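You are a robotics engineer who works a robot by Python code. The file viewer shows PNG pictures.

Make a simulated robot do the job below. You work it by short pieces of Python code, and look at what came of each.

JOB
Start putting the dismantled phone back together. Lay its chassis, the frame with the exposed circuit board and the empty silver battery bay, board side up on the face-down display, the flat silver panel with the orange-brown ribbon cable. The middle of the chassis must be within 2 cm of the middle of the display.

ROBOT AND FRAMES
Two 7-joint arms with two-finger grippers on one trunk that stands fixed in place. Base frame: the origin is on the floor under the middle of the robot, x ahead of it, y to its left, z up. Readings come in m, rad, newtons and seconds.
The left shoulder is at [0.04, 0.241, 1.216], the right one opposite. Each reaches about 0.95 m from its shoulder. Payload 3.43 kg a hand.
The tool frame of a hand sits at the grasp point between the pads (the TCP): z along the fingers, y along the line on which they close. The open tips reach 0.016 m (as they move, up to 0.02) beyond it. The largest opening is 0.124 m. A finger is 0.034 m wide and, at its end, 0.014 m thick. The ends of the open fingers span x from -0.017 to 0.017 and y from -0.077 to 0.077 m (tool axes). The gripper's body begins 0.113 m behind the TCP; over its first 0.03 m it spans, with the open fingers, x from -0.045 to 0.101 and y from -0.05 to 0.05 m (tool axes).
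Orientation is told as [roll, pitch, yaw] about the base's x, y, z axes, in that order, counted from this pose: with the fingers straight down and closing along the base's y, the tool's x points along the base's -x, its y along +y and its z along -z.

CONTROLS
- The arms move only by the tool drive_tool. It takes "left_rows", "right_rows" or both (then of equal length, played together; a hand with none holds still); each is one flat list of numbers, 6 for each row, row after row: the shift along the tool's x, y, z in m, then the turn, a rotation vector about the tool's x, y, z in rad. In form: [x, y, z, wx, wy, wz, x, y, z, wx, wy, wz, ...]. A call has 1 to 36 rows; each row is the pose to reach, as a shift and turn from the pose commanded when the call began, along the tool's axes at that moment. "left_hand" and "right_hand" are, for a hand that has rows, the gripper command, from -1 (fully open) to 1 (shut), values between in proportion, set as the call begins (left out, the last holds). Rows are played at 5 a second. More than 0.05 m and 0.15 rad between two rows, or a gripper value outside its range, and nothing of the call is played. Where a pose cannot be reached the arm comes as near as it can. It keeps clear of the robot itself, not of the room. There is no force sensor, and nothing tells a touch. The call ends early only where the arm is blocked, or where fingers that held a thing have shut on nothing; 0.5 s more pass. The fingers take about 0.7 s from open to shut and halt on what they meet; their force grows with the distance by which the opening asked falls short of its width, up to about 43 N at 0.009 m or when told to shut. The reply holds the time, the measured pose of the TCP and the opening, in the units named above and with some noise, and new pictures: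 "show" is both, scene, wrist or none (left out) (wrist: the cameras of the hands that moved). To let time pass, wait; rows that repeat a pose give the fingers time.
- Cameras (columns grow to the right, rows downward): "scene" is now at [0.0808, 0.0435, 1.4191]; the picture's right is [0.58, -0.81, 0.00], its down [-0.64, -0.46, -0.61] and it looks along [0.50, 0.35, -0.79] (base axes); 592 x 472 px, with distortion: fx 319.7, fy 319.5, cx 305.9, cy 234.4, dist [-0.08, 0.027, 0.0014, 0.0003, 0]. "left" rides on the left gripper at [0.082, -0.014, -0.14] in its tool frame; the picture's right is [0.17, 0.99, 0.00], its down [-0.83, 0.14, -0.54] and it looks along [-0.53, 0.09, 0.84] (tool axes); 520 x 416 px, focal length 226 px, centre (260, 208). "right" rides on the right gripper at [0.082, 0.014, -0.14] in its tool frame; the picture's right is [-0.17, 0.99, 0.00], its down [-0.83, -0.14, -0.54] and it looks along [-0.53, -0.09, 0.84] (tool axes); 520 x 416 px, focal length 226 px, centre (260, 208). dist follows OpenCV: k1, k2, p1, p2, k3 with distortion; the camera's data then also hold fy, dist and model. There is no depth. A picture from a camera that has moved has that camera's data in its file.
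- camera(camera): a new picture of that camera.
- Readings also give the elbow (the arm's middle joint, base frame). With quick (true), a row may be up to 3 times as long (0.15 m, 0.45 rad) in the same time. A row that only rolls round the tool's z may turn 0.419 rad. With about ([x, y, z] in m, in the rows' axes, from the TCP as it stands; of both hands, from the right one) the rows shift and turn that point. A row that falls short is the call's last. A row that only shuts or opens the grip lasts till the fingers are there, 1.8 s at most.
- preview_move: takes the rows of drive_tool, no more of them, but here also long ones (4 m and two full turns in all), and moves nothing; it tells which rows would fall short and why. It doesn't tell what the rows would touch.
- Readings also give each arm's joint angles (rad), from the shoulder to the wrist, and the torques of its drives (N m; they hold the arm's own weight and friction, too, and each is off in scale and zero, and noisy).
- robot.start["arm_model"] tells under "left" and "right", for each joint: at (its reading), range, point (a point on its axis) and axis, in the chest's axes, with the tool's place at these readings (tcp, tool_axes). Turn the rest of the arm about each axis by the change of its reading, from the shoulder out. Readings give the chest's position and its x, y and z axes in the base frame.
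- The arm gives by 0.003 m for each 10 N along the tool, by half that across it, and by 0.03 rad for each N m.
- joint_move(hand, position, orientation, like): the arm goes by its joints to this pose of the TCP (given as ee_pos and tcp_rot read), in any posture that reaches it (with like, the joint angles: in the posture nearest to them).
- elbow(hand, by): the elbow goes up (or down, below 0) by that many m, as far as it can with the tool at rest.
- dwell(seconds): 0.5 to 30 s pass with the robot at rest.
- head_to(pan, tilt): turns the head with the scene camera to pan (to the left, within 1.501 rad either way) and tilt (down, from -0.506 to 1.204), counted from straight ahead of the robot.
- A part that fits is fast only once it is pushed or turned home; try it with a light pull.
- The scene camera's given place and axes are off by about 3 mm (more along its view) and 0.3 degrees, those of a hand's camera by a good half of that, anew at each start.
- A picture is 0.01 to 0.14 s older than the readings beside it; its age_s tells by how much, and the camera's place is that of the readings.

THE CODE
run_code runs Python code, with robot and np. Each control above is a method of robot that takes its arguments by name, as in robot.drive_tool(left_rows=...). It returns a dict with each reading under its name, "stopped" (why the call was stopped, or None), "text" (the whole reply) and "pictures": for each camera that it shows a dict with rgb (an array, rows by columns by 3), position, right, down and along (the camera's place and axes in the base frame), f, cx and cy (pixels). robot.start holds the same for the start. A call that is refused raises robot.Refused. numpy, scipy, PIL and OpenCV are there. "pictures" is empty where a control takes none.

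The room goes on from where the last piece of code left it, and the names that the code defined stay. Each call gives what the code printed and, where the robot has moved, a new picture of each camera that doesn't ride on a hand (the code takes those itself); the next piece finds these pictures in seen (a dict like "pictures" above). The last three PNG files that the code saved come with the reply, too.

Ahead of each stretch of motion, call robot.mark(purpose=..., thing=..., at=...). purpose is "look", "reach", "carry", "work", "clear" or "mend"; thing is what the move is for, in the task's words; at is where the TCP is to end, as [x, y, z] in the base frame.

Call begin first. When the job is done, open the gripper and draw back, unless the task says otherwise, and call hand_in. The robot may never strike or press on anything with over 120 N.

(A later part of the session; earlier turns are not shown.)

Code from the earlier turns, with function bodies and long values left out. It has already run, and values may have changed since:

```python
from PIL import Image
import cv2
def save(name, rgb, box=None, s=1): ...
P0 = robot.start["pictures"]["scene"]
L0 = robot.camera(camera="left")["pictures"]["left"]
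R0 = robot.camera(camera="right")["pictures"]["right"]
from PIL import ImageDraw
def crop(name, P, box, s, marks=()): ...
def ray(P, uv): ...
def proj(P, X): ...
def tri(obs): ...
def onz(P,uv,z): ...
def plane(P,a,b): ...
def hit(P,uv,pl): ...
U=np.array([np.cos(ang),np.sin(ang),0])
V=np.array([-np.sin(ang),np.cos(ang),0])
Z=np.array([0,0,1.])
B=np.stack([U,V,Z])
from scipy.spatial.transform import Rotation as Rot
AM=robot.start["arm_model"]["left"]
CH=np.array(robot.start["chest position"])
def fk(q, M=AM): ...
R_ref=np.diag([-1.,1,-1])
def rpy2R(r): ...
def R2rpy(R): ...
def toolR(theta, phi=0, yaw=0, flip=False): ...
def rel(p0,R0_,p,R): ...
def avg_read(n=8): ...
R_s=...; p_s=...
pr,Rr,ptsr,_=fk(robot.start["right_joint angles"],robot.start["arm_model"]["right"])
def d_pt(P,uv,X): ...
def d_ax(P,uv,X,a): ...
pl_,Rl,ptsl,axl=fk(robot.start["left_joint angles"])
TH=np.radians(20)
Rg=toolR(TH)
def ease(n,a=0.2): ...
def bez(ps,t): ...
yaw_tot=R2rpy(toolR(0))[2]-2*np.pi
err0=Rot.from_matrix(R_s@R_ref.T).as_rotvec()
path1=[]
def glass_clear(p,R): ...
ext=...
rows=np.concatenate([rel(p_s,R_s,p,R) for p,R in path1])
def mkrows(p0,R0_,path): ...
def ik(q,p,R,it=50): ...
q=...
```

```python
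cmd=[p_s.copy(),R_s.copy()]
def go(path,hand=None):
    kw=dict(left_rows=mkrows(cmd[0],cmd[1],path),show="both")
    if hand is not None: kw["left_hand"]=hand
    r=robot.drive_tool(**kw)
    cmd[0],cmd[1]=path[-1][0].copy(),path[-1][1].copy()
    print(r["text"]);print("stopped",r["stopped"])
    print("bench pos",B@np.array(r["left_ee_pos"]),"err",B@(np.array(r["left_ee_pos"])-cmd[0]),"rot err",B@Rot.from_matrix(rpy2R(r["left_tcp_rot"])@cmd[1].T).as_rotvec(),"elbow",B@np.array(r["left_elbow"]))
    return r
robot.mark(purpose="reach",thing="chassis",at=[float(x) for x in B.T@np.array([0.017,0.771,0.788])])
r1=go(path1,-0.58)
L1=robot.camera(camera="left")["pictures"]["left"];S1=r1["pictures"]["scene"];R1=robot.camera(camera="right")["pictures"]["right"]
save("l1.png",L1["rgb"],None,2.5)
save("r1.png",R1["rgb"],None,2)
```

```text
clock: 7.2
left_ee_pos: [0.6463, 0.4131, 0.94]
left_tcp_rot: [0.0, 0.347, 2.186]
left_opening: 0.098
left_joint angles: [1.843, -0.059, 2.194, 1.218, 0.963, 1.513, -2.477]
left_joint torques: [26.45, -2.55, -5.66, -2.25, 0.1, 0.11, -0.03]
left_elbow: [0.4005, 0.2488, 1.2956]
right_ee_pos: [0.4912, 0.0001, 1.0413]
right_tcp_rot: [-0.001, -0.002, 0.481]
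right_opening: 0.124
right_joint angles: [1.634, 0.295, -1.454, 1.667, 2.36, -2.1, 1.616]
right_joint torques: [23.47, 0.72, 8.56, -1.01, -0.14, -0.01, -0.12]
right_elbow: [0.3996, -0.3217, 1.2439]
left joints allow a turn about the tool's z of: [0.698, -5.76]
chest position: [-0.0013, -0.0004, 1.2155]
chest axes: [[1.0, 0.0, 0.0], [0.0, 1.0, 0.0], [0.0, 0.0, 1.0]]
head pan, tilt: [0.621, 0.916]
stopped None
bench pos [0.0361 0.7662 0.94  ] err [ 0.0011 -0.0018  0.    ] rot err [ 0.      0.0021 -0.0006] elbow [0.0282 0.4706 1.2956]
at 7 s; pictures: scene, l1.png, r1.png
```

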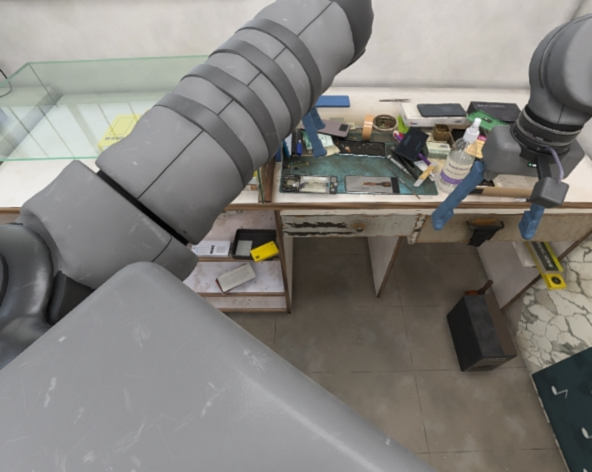

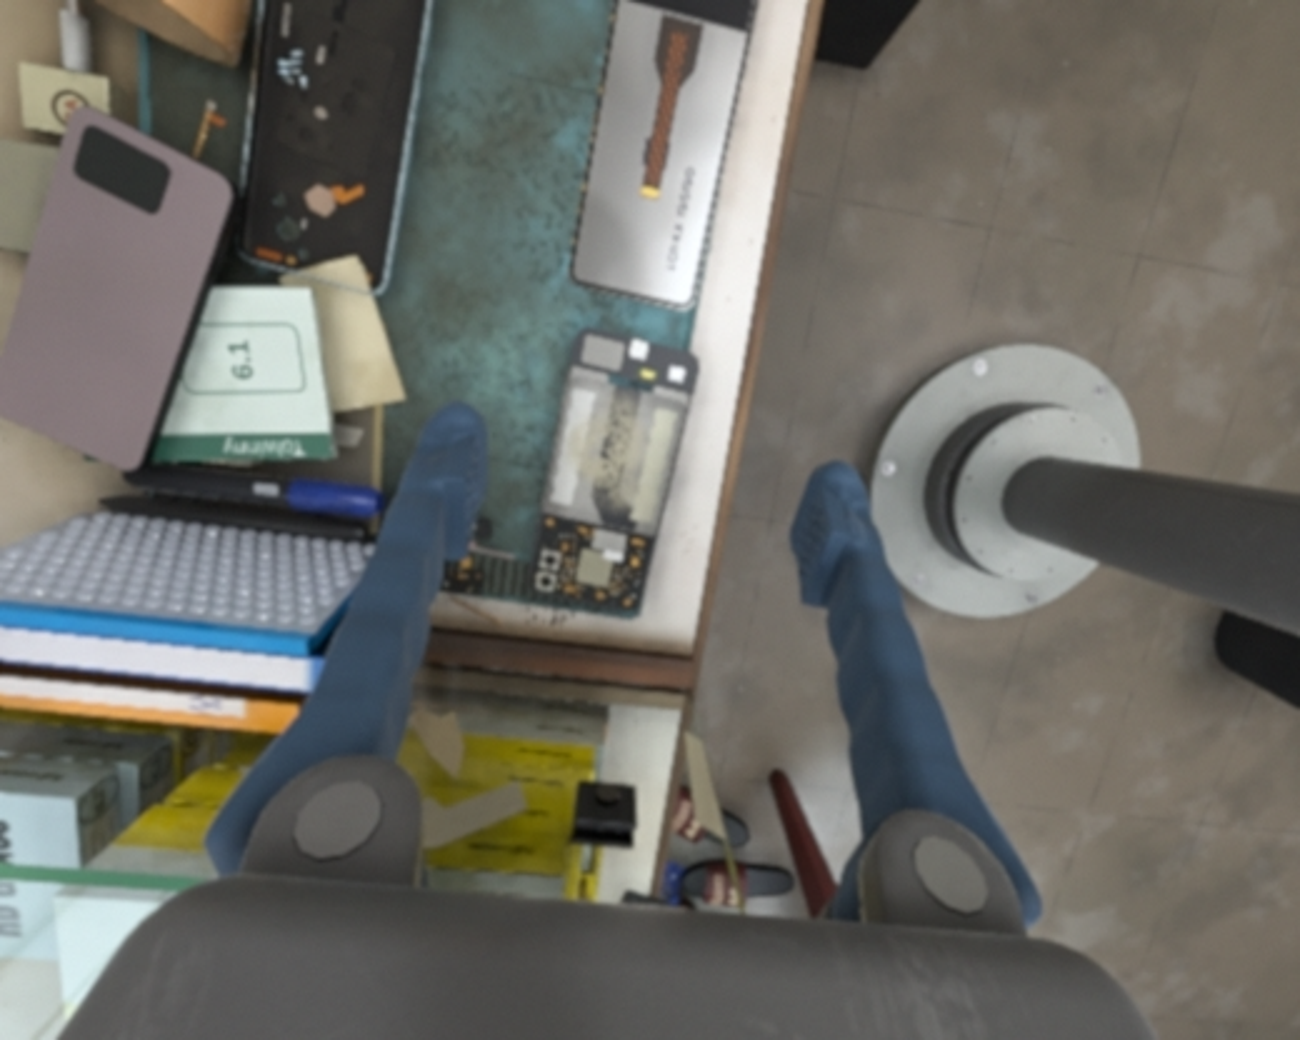

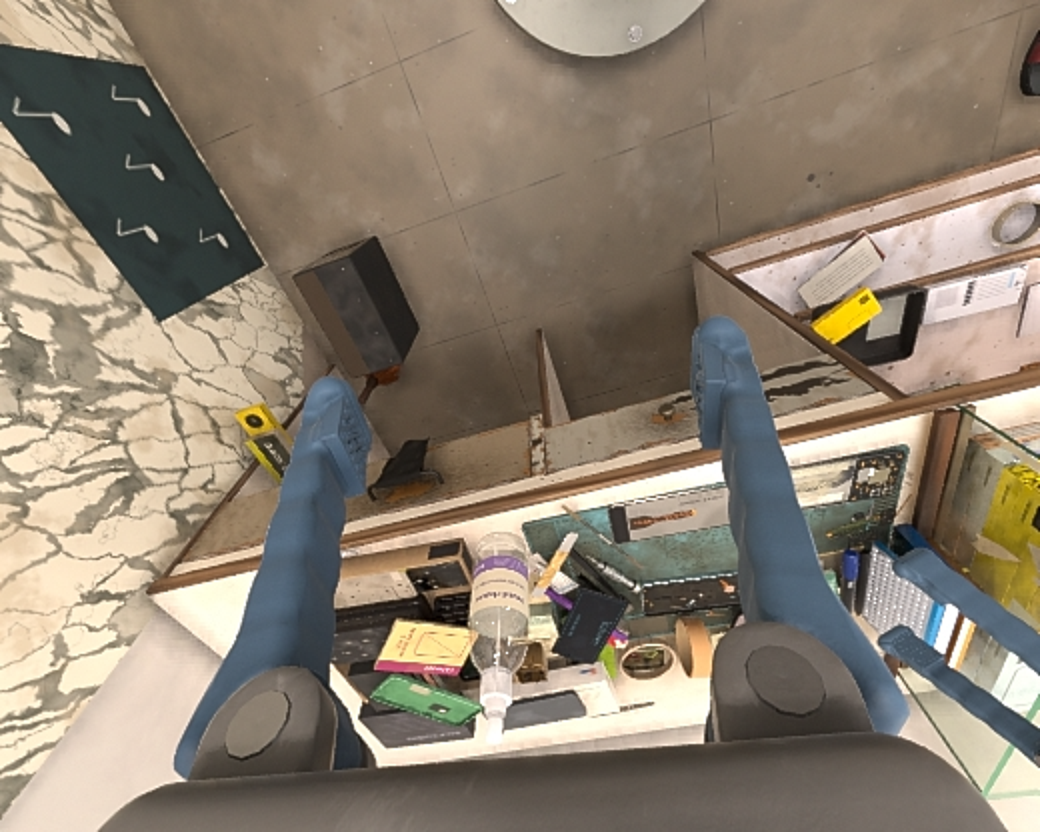

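```python
def avg_cam(cam,n=6):
    ps=[robot.camera(camera=cam)["pictures"][cam] for _ in range(n)]
    P=dict(ps[-1])
    for k in ("position","right","down","along"): P[k]=np.mean([p[k] for p in ps],0)
    P["rgb"]=np.mean([p["rgb"] for p in ps],0).round().astype(np.uint8)
    return P
def ortho(name,P,z,u0,u1,v0,v1,s=3500,rects=()):
    us=u0+(np.arange(int((u1-u0)*s))+.5)/s;vs=v1-(np.arange(int((v1-v0)*s))+.5)/s
    uu,vv=np.meshgrid(us,vs)
    X=np.stack([uu,vv,np.full_like(uu,z)],-1).reshape(-1,3)@B
    m=proj(P,X).reshape(*uu.shape,2).astype(np.float32)
    arr=cv2.remap(P["rgb"],m[...,0],m[...,1],cv2.INTER_CUBIC)
    im=Image.fromarray(arr);d=ImageDraw.Draw(im)
    for u in np.arange(np.ceil(u0*100),u1*100)/100:
        x=(u-u0)*s;d.line([x,0,x,10],fill=(255,0,0));d.text((x+2,10),"%d"%round(u*100),fill=(255,0,0))
    for v in np.arange(np.ceil(v0*100),v1*100)/100:
        y=(v1-v)*s;d.line([0,y,10,y],fill=(255,0,0));d.text((12,y-5),"%d"%round(v*100),fill=(255,0,0))
    for (cu,cv,l,w,a) in rects:
        c,sn=np.cos(a),np.sin(a)
        pts=[((cu+x*c-y*sn-u0)*s,(v1-cv-x*sn-y*c)*s) for x,y in [(-l/2,-w/2),(l/2,-w/2),(l/2,w/2),(-l/2,w/2),(-l/2,-w/2)]]
        d.line(pts,fill=(255,0,255))
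    if name: im.save(name)
    return arr
L1=avg_cam("left");print(B@L1["position"])
crop("l.png",L1,(170,60,310,260),6)
ortho("o.png",L1,0.772,-0.1,0.3,0.69,0.89)
```

```text
[0.0657 0.7792 1.0991]
at 7 s; pictures: l.png, o.png
```

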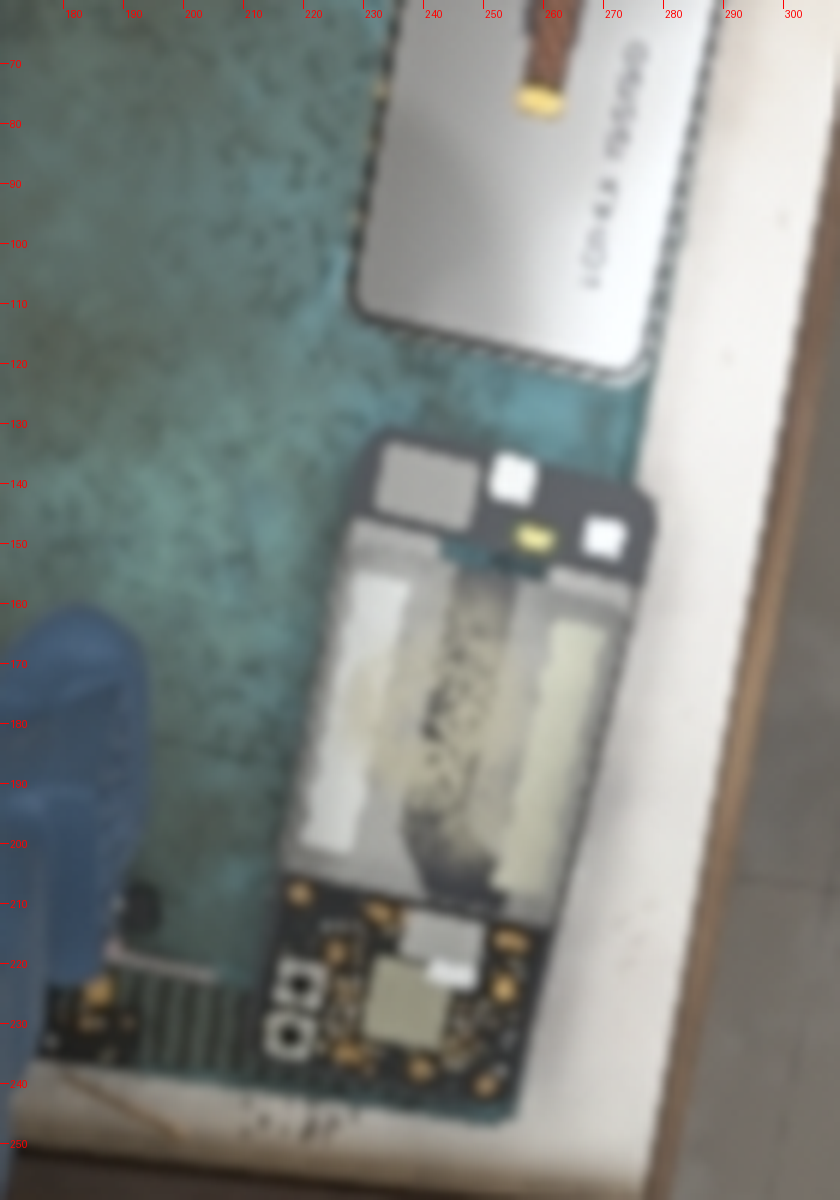

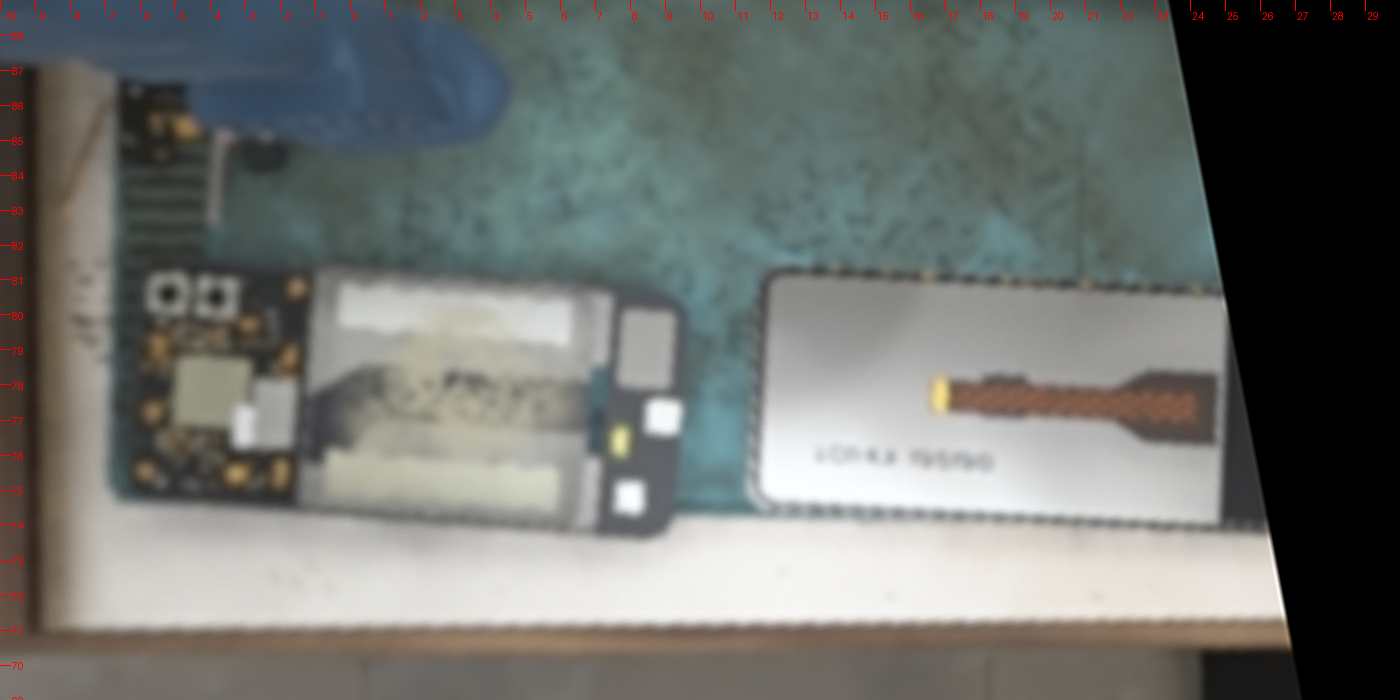

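```python
from scipy.optimize import least_squares
pl=plane(L0,(162,240),(279,362))
print("glass edge",[B@hit(L1,uv,pl) for uv in [(2,346.5),(72,351.5)]])
F2={
 "tip":[("s",P0,(362.3,183)),("l",L0,(96,241.8)),("r",R0,(346.3,255.5)),("l",L1,(259.6,76.4))],
 "silver_near_r":[("s",P0,(392.7,192.3)),("l",L0,(54.5,242.7)),("r",R0,(312,252.7)),("l",L1,(297.8,12))],
 "silver_far_r":[("s",P0,(390.3,176.3)),("l",L0,(78.5,262)),("r",R0,(314.5,269.7))],
 "disp_near_r":[("s",P0,(399.3,192.7)),("l",L0,(48.5,244.8)),("r",R0,(303.7,253.3))],
 "chip":[("s",P0,(293.7,184.6)),("r",R0,(435.2,235.5)),("l",L1,(244.5,221.7))],
 "yellow":[("s",P0,(331.3,185.5)),("l",L0,(123.4,222.6)),("l",L1,(258.6,149.2))],
 "sq":[("s",P0,(332.3,189.4)),("l",L0,(116.3,217)),("l",L1,(270.1,149))],
 "usb":[("s",P0,(335,183.6)),("l",L0,(122,227.5)),("l",L1,(255,139.2))],
 "gold":[("r",R0,(449.3,227.3)),("l",L1,(250.3,240.3))],
 "gold2":[("r",R0,(426.4,248.6)),("l",L1,(219.4,208.3))],
 "blackbit":[("s",P0,(295.5,168)),("r",R0,(428.6,257.8)),("l",L1,(192.5,210.7))],
 "matcorner":[("s",P0,(279,192.3)),("l",L0,(181,185)),("r",R0,(454.5,221)),("l",L1,(255.5,247))],
 "benchcorner":[("s",P0,(270.5,201.3)),("r",R0,(465.5,204.5)),("l",L1,(276.3,261.5))],
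}
def adj(P,x):
    Q=dict(P);A=np.stack([P["right"],P["down"],P["along"]],1)
    A2=A@Rot.from_rotvec(x[3:6]).as_matrix()
    Q["position"]=np.array(P["position"])+A@x[:3];Q["right"],Q["down"],Q["along"]=A2.T
    Q["cx"]=P["cx"]-0.5;Q["cy"]=P["cy"]-0.5
    return Q
def bundle(F):
    ks=list(F);X0=np.array([tri([(P,uv) for _,P,uv in F[k]])[0] for k in ks])
    ids=sorted({id(P) for k in ks for _,P,_ in F[k]})
    ci={"s":0,"l":1,"r":2}
    sig=np.r_[[.003,.003,.005],[.0052]*3,[.0017,.0017,.003],[.003]*3,[.0017,.0017,.003],[.003]*3]
    n=18+6*len(ids)
    sig=np.r_[sig,np.tile([.0004]*3+[.001]*3,len(ids))]
    def res(x):
        c=x[:n]*sig;out=[x[:n]]
        for j,k in enumerate(ks):
            for cam,P,uv in F[k]:
                i=ids.index(id(P))
                out.append((proj(adj(P,c[6*ci[cam]:6*ci[cam]+6]+c[18+6*i:24+6*i]),X0[j]+0.003*x[n+3*j:n+3*j+3])[0]-uv)/0.35)
        return np.concatenate(out)
    s=least_squares(res,np.zeros(n+3*len(ks)),loss="soft_l1",f_scale=2)
    cov=np.linalg.inv(s.jac.T@s.jac)
    c=s.x[:n]*sig;print(c[:18].reshape(3,6),"rms",np.sqrt(np.mean(s.fun[n:]**2))*0.35)
    for j,k in enumerate(ks): print(k,B@(X0[j]+0.003*s.x[n+3*j:n+3*j+3]),"sz %.4f"%(0.003*np.sqrt(cov[n+3*j+2,n+3*j+2])))
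    return {k:c[6*i:6*i+6] for k,i in ci.items()}
C=bundle(F2)
TH=np.radians(21);PH=np.radians(1.2)
Rg=toolR(TH,PH,-0.07);Rp=toolR(TH,PH,-0.045)
pg=B.T@np.array([0.014,0.777,0.787]);pp=B.T@np.array([0.1925,0.776,0.79])
print(glass_clear(pg,Rg),np.linalg.norm(pp-0.245*Rp[:,2]-fk(AM["at"])[2][1]))
print(robot.preview_move(left_rows=mkrows(cmd[0],cmd[1],[(pg,Rg),(pp,Rp)]))["text"])
R1=avg_cam("right")
crop("r.png",R1,(430,260,520,380),9)
```

```text
glass edge [array([-0.1101,  0.9494,  0.9375]), array([-0.1095,  0.8969,  0.9377])]
[[-0.0005  0.0013  0.0011 -0.0022 -0.0031  0.0059]
 [ 0.0007 -0.0013 -0.0023  0.0009  0.0012 -0.0007]
 [ 0.0004  0.0004  0.0004  0.0002 -0.     -0.0001]] rms 0.23666530661789764
tip [0.173  0.7757 0.7664] sz 0.0025
silver_near_r [0.2547 0.739  0.7671] sz 0.0025
silver_far_r [0.2589 0.8041 0.7656] sz 0.0026
disp_near_r [0.2745 0.7379 0.7651] sz 0.0026
chip [-0.0293  0.767   0.7707] sz 0.0026
yellow [0.0794 0.7621 0.77  ] sz 0.0025
sq [0.0821 0.7458 0.77  ] sz 0.0025
usb [0.0916 0.7697 0.7698] sz 0.0025
gold [-0.0589  0.7537  0.7686] sz 0.0027
gold2 [-0.0143  0.8069  0.7694] sz 0.0028
blackbit [-0.025   0.8466  0.7646] sz 0.0029
matcorner [-0.0714  0.7437  0.7629] sz 0.0025
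benchcorner [-0.0921  0.7056  0.7605] sz 0.0026
(np.float64(0.016708202045075143), 7) 0.6941643097729473
every row is in reach
at 7 s; pictures: scene, r.png
```

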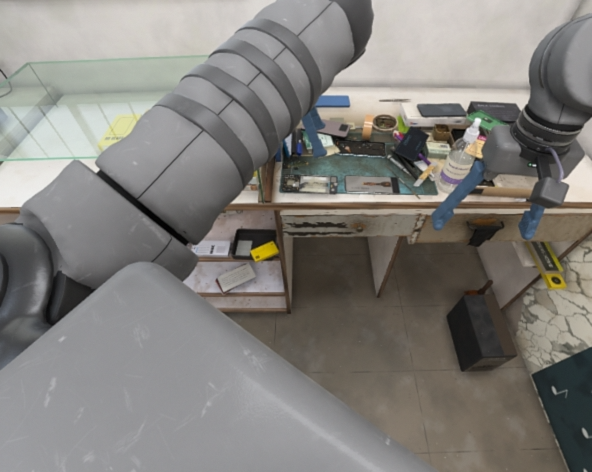

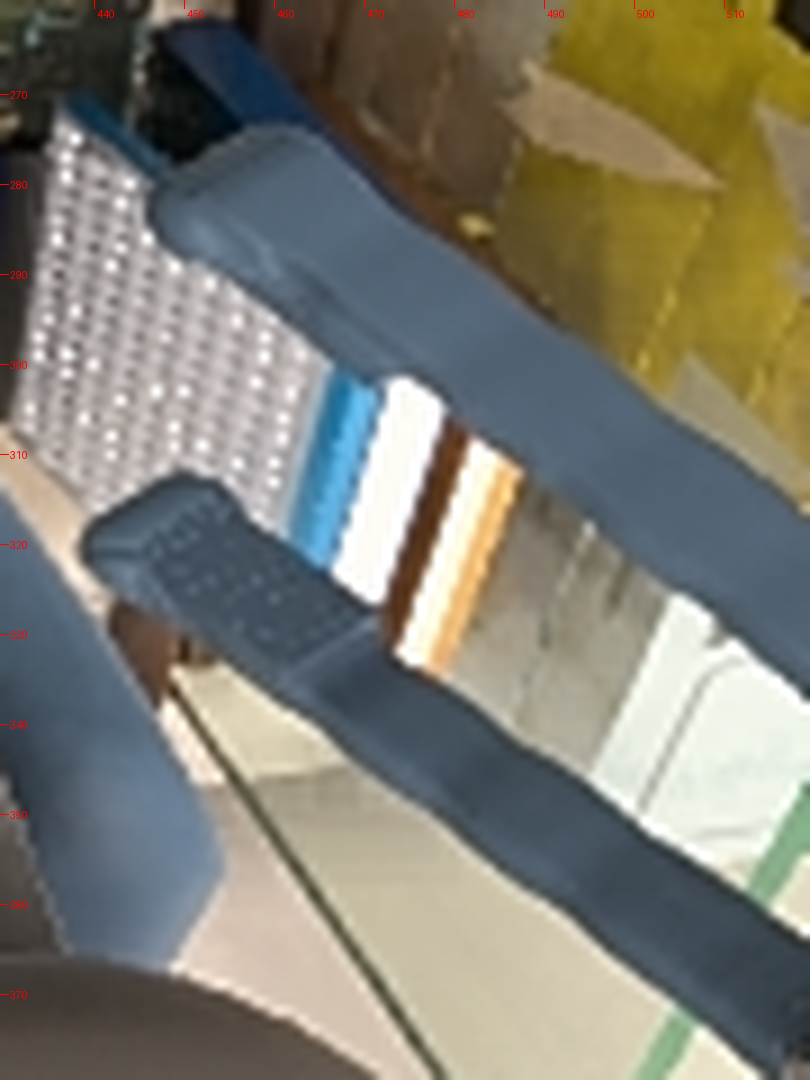

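```python
from scipy.spatial.transform import Slerp
def seg(ctrl,R1_,n,a=0.25):
    sl=Slerp([0,1],Rot.from_matrix([cmd[1],R1_]))
    return [(bez([cmd[0]]+[B.T@np.array(c) for c in ctrl],t),sl(min(t,1)).as_matrix()) for t in ease(n,a)]
cmd[0]=np.array(r1["left_ee_pos"])
path2=seg([[0.018,0.7765,0.87],[0.017,0.7765,0.808]],Rg,9)
print([round(float(glass_clear(*a)[0]),3) for a in path2])
r2=go(path2)
L2=avg_cam("left");R2=avg_cam("right");S2=avg_cam("scene")
save("l2.png",L2["rgb"],None,2.5)
crop("r.png",R2,(380,200,520,380),6)
ortho("o.png",adj(L2,C["l"]),0.7695,-0.1,0.2,0.69,0.89,4500);
```

```text
[0.099, 0.085, 0.068, 0.054, 0.045, 0.042, 0.027, 0.02, 0.02]
clock: 9.5
left_ee_pos: [0.6437, 0.434, 0.8086]
left_tcp_rot: [-0.018, 0.364, 2.112]
left_opening: 0.098
left_joint angles: [1.574, 0.047, 2.217, 1.028, 1.159, 1.414, -2.562]
left_joint torques: [25.75, 0.05, -5.05, -1.56, 0.08, 0.1, -0.03]
left_elbow: [0.4058, 0.2838, 1.1991]
right_ee_pos: [0.4913, 0.0002, 1.0413]
right_tcp_rot: [-0.001, -0.002, 0.481]
right_opening: 0.124
right_joint angles: [1.634, 0.295, -1.454, 1.667, 2.36, -2.1, 1.616]
right_joint torques: [23.51, 1.79, 8.53, -1.29, -0.17, 0.04, -0.17]
right_elbow: [0.3996, -0.3217, 1.2439]
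left joints allow a turn about the tool's z of: [0.524, -5.585]
chest position: [-0.0013, -0.0004, 1.2155]
chest axes: [[1.0, 0.0, 0.0], [0.0, 1.0, 0.0], [0.0, 0.0, 1.0]]
head pan, tilt: [0.621, 0.916]
stopped None
bench pos [0.0175 0.7761 0.8086] err [ 0.0005 -0.0004  0.0006] rot err [-0.0039  0.0027  0.0019] elbow [0.0027 0.4952 1.1991]
at 10 s; pictures: scene, l2.png, r.png, o.png
```

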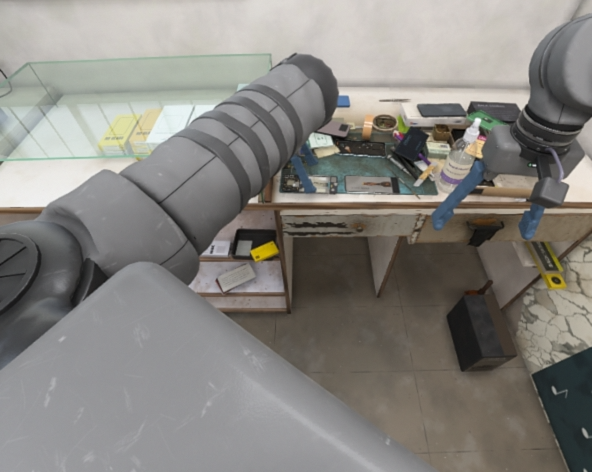

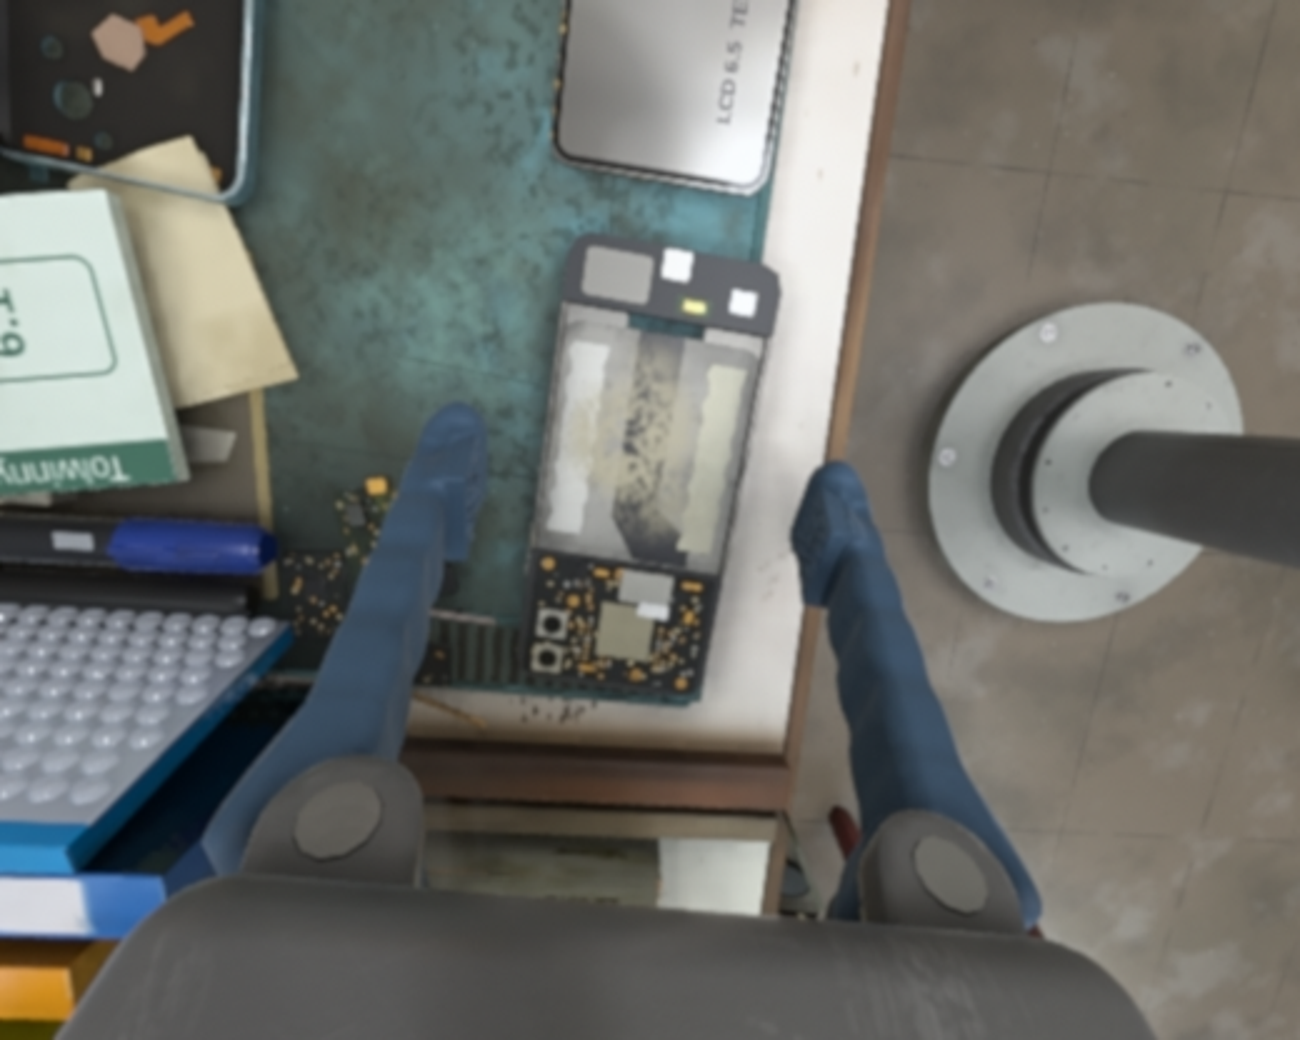

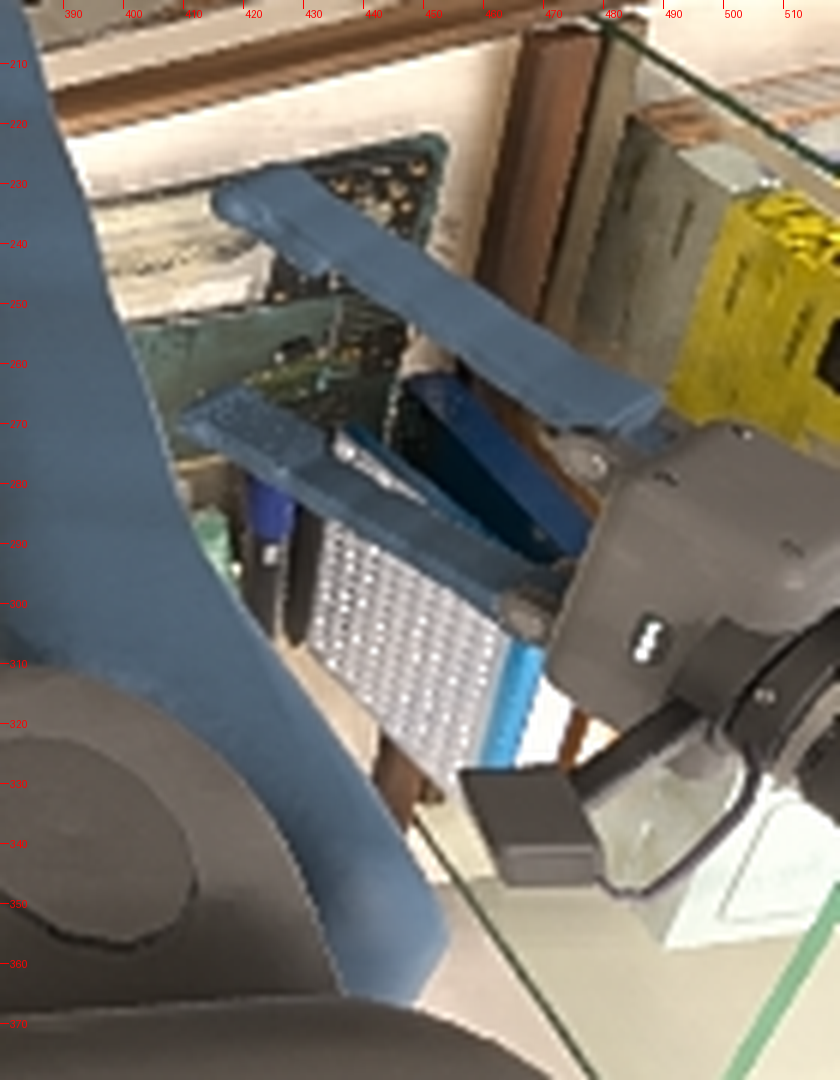

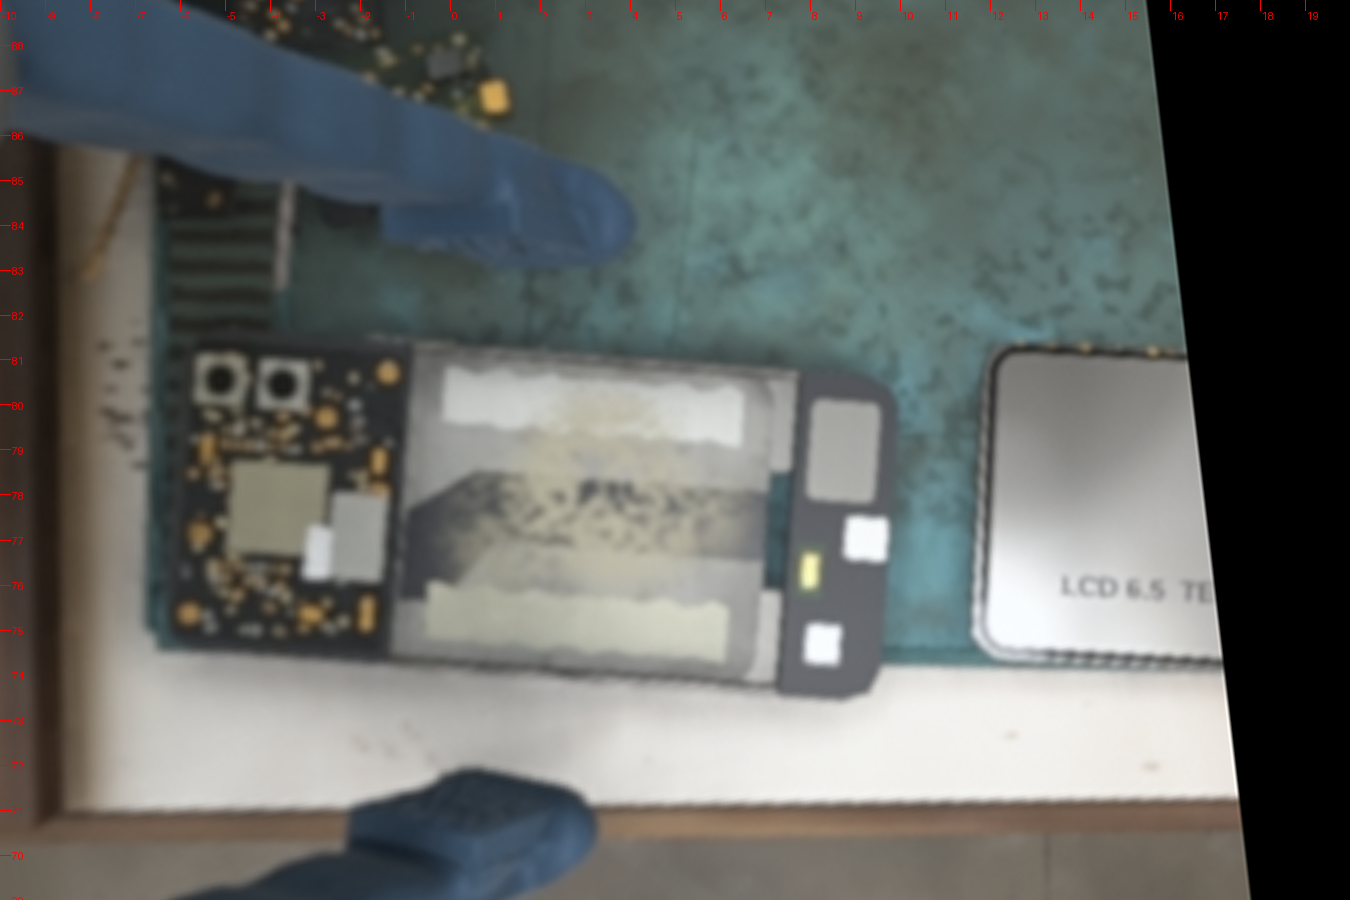

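```python
def patch(P,b,h=0.009,s=3000):
    n=int(h*s);g=(np.arange(-n,n+1))/s
    uu,vv=np.meshgrid(b[0]+g,b[1]+g)
    X=np.stack([uu,vv,np.full_like(uu,b[2])],-1).reshape(-1,3)@B
    m=proj(P,X).reshape(*uu.shape,2).astype(np.float32)
    return cv2.remap(P["rgb"].astype(np.float32),m[...,0],m[...,1],cv2.INTER_CUBIC)
def match(Pa,Pb,b,h=0.009,srch=0.006,s=3000,blur=2):
    b=np.array(b,float)
    A=cv2.GaussianBlur(patch(Pa,b,h,s),(0,0),blur);Bb=patch(Pb,b,h+srch,s)
    m=cv2.matchTemplate(Bb,A,cv2.TM_CCOEFF_NORMED);_,mx,_,(x,y)=cv2.minMaxLoc(m)
    dx=dy=0
    if 0<x<m.shape[1]-1: dx=0.5*(m[y,x-1]-m[y,x+1])/(m[y,x-1]-2*m[y,x]+m[y,x+1])
    if 0<y<m.shape[0]-1: dy=0.5*(m[y-1,x]-m[y+1,x])/(m[y-1,x]-2*m[y,x]+m[y+1,x])
    c=(m.shape[0]-1)/2
    b2=b+np.array([(x+dx-c)/s,(y+dy-c)/s,0])
    return proj(Pa,B.T@b)[0],proj(Pb,B.T@b2)[0],mx
F3={k:list(v) for k,v in F2.items()}
pts={"yellow":(0.080,0.763,0.7695),"sq":(0.0828,0.747,0.7695),"usb":(0.0925,0.7704,0.7695),"chip":(-0.0293,0.7672,0.7695),"gold":(-0.058,0.7537,0.7695),"gold2":(-0.0137,0.8073,0.7695),
"cams":(-0.044,0.805,0.7695),"bay":(0.033,0.778,0.766),"mat1":(0.125,0.83,0.763),"mat2":(0.07,0.83,0.763),"mat3":(0.09,0.86,0.763),"specks":(-0.075,0.803,0.761),"text":(0.147,0.759,0.766),"wire":(-0.0385,0.828,0.763)}
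for k,b in pts.items():
    a,bb,mx=match(adj(L2,C["l"]),adj(L1,C["l"]),b,0.007 if k in F2 else 0.01)
    print(k,round(mx,2),B@tri([(adj(L2,C["l"]),a),(adj(L1,C["l"]),bb)])[0])
    F3[k]=[o for o in F3.get(k,[]) if o[1] is not L1]+[("l",L2,tuple(a)),("l",L1,tuple(bb))]
C=bundle(F3)
p2=np.array(r2["left_ee_pos"]);Rm=rpy2R(r2["left_tcp_rot"])
tips=np.array([p2+Rm@np.array([x,y,z]) for x in(-.015,.015) for y in(-.056,.056) for z in (0.018,0)])
crop("r.png",R2,(395,215,465,290),12,proj(adj(R2,C["r"]),tips))
crop("s.png",S2,(280,140,345,205),14,proj(adj(S2,C["s"]),tips))
crop("l.png",L2,(150,140,370,270),6,proj(adj(L2,C["l"]),tips))
```

```text
yellow 0.96 [0.079  0.763  0.7742]
sq 0.99 [0.082  0.747  0.7722]
usb 0.99 [0.0913 0.7702 0.7741]
chip 0.99 [-0.0334  0.7662  0.7587]
gold 0.95 [-0.0614  0.7528  0.7631]
gold2 0.95 [-0.0176  0.8082  0.7575]
cams 0.93 [-0.0468  0.8052  0.7635]
bay 0.98 [0.0331 0.7777 0.7722]
mat1 0.99 [0.1236 0.8289 0.767 ]
mat2 0.99 [0.0691 0.8283 0.7707]
mat3 1.0 [0.089  0.8581 0.7681]
specks 0.99 [-0.076   0.8028  0.7593]
text 0.96 [0.1459 0.7588 0.7681]
wire 0.95 [-0.0388  0.8274  0.7632]
[[-0.0004  0.0013  0.001  -0.0023 -0.0029  0.0057]
 [ 0.0012 -0.001  -0.002   0.0017  0.0002 -0.0007]
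 [ 0.0002  0.0003  0.0002  0.0002 -0.0003 -0.0003]] rms 0.1980036673700537
tip [0.1732 0.7759 0.7662] sz 0.0024
silver_near_r [0.255  0.7391 0.7669] sz 0.0024
silver_far_r [0.2592 0.8042 0.7654] sz 0.0025
disp_near_r [0.2747 0.7379 0.765 ] sz 0.0025
chip [-0.0292  0.7667  0.7707] sz 0.0024
yellow [0.0796 0.7623 0.7696] sz 0.0024
sq [0.0824 0.7462 0.7694] sz 0.0023
usb [0.0919 0.7698 0.7695] sz 0.0024
gold [-0.0587  0.7531  0.7688] sz 0.0025
gold2 [-0.0142  0.8068  0.7692] sz 0.0027
blackbit [-0.0248  0.8467  0.7644] sz 0.0027
matcorner [-0.0713  0.7438  0.7625] sz 0.0023
benchcorner [-0.092   0.7057  0.7601] sz 0.0025
cams [-0.0446  0.8045  0.7689] sz 0.0065
bay [0.0325 0.7773 0.7646] sz 0.0141
mat1 [0.1248 0.8295 0.7624] sz 0.0033
mat2 [0.0696 0.8295 0.7623] sz 0.0051
mat3 [0.0897 0.8595 0.7624] sz 0.0037
specks [-0.0737  0.8022  0.7638] sz 0.0051
text [0.1468 0.7583 0.7655] sz 0.0030
wire [-0.0381  0.8269  0.765 ] sz 0.0064
at 10 s; pictures: r.png, s.png, l.png
```

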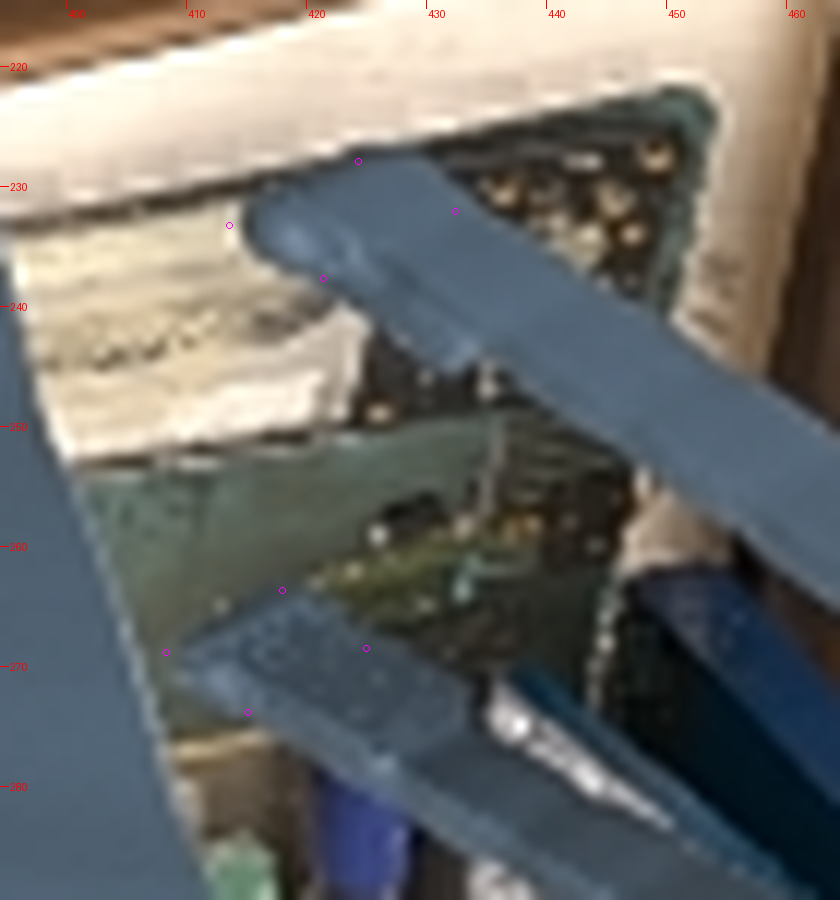

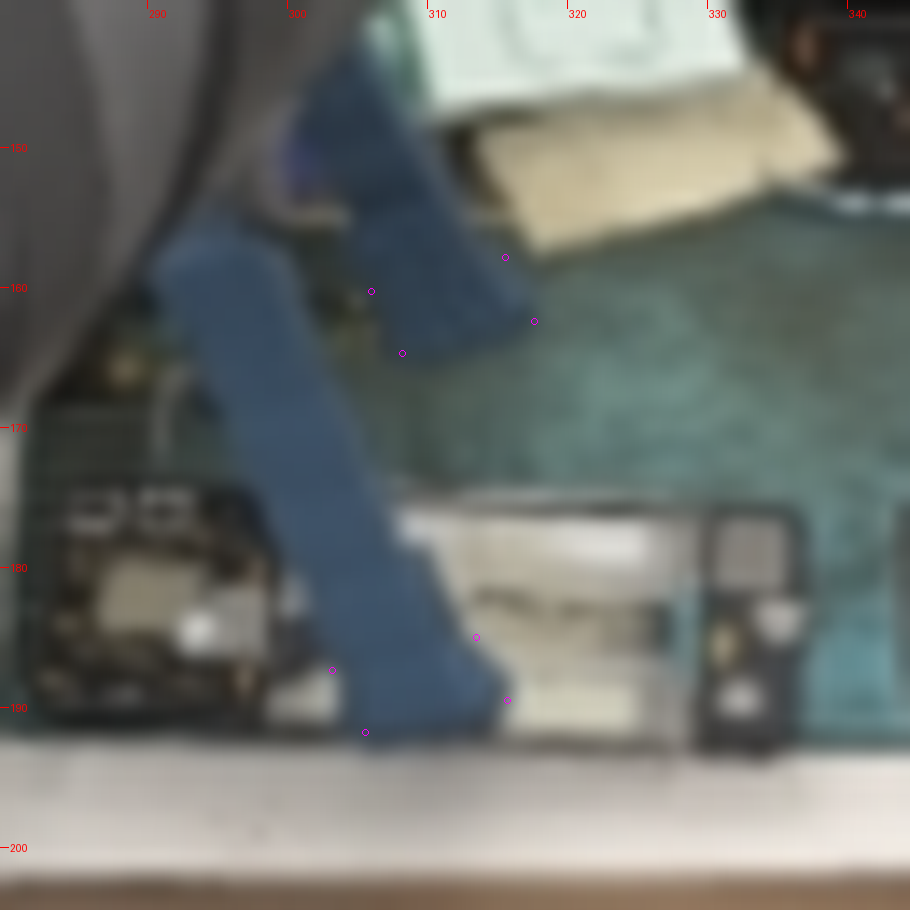

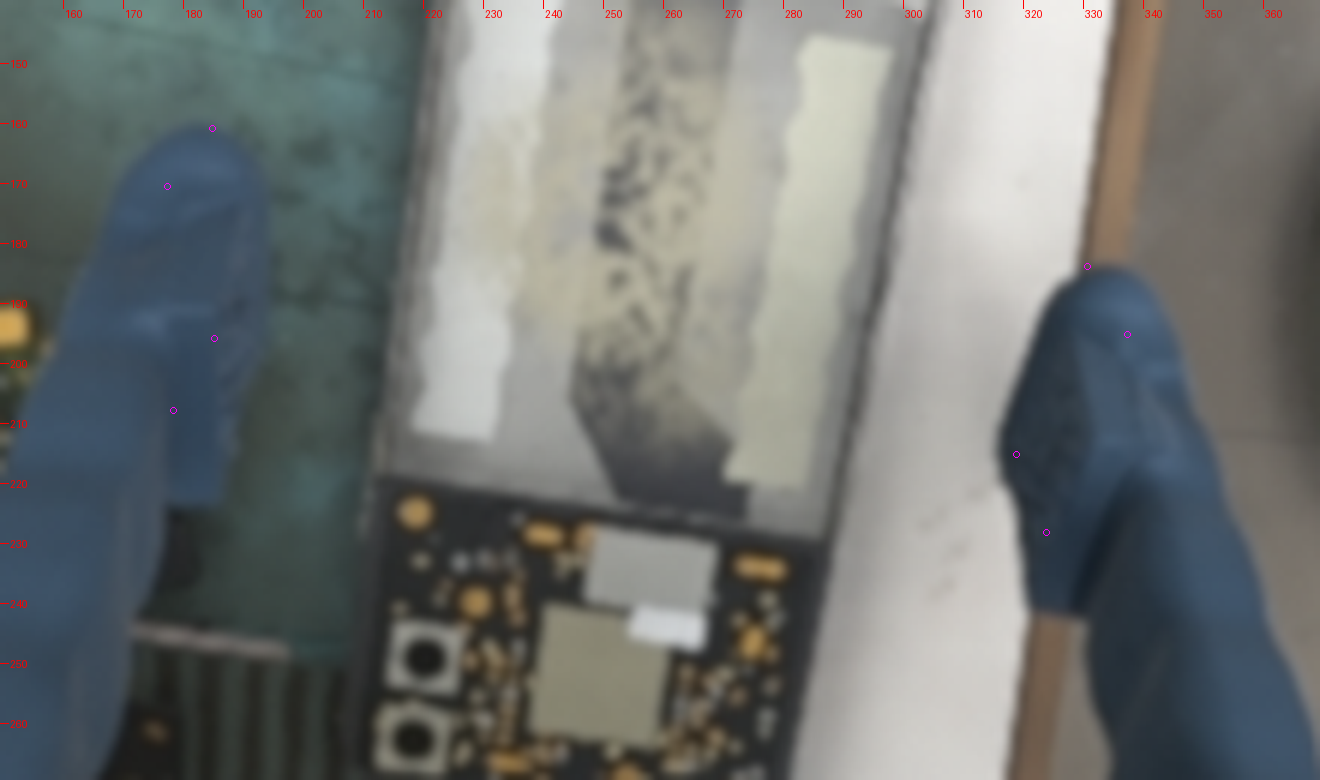

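```python
pg=B.T@np.array([0.018,0.7765,0.7838])
robot.mark(purpose="reach",thing="chassis",at=[float(x) for x in pg])
r3=go(seg([B@pg],Rg,4,0.4),-0.42)
L3=avg_cam("left");R3=avg_cam("right");S3=avg_cam("scene")
crop("r.png",R3,(385,205,465,280),11)
crop("s.png",S3,(275,145,350,210),12)
crop("l.png",L3,(130,60,390,310),4)
```

```text
clock: 10.8
left_ee_pos: [0.6441, 0.4358, 0.7846]
left_tcp_rot: [-0.02, 0.364, 2.112]
left_opening: 0.0875
left_joint angles: [1.52, 0.066, 2.225, 0.967, 1.187, 1.386, -2.539]
left_joint torques: [24.28, -0.05, -4.98, -1.12, 0.03, -0.13, 0.07]
left_elbow: [0.4019, 0.2934, 1.178]
right_ee_pos: [0.491, 0.0001, 1.0414]
right_tcp_rot: [-0.001, -0.002, 0.481]
right_opening: 0.124
right_joint angles: [1.634, 0.295, -1.454, 1.667, 2.36, -2.1, 1.616]
right_joint torques: [23.09, 1.94, 8.41, -0.83, -0.21, 0.0, -0.14]
right_elbow: [0.3996, -0.3217, 1.2439]
left joints allow a turn about the tool's z of: [0.524, -5.585]
chest position: [-0.0015, -0.0005, 1.2155]
chest axes: [[1.0, 0.0, 0.0002], [0.0, 1.0, 0.0001], [-0.0002, -0.0001, 1.0]]
head pan, tilt: [0.621, 0.916]
stopped None
bench pos [0.0163 0.7775 0.7846] err [-0.0017  0.001   0.0008] rot err [-0.0021  0.0026  0.0026] elbow [-0.0074  0.4975  1.178 ]
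at 11 s; pictures: scene, r.png, s.png, l.png
```

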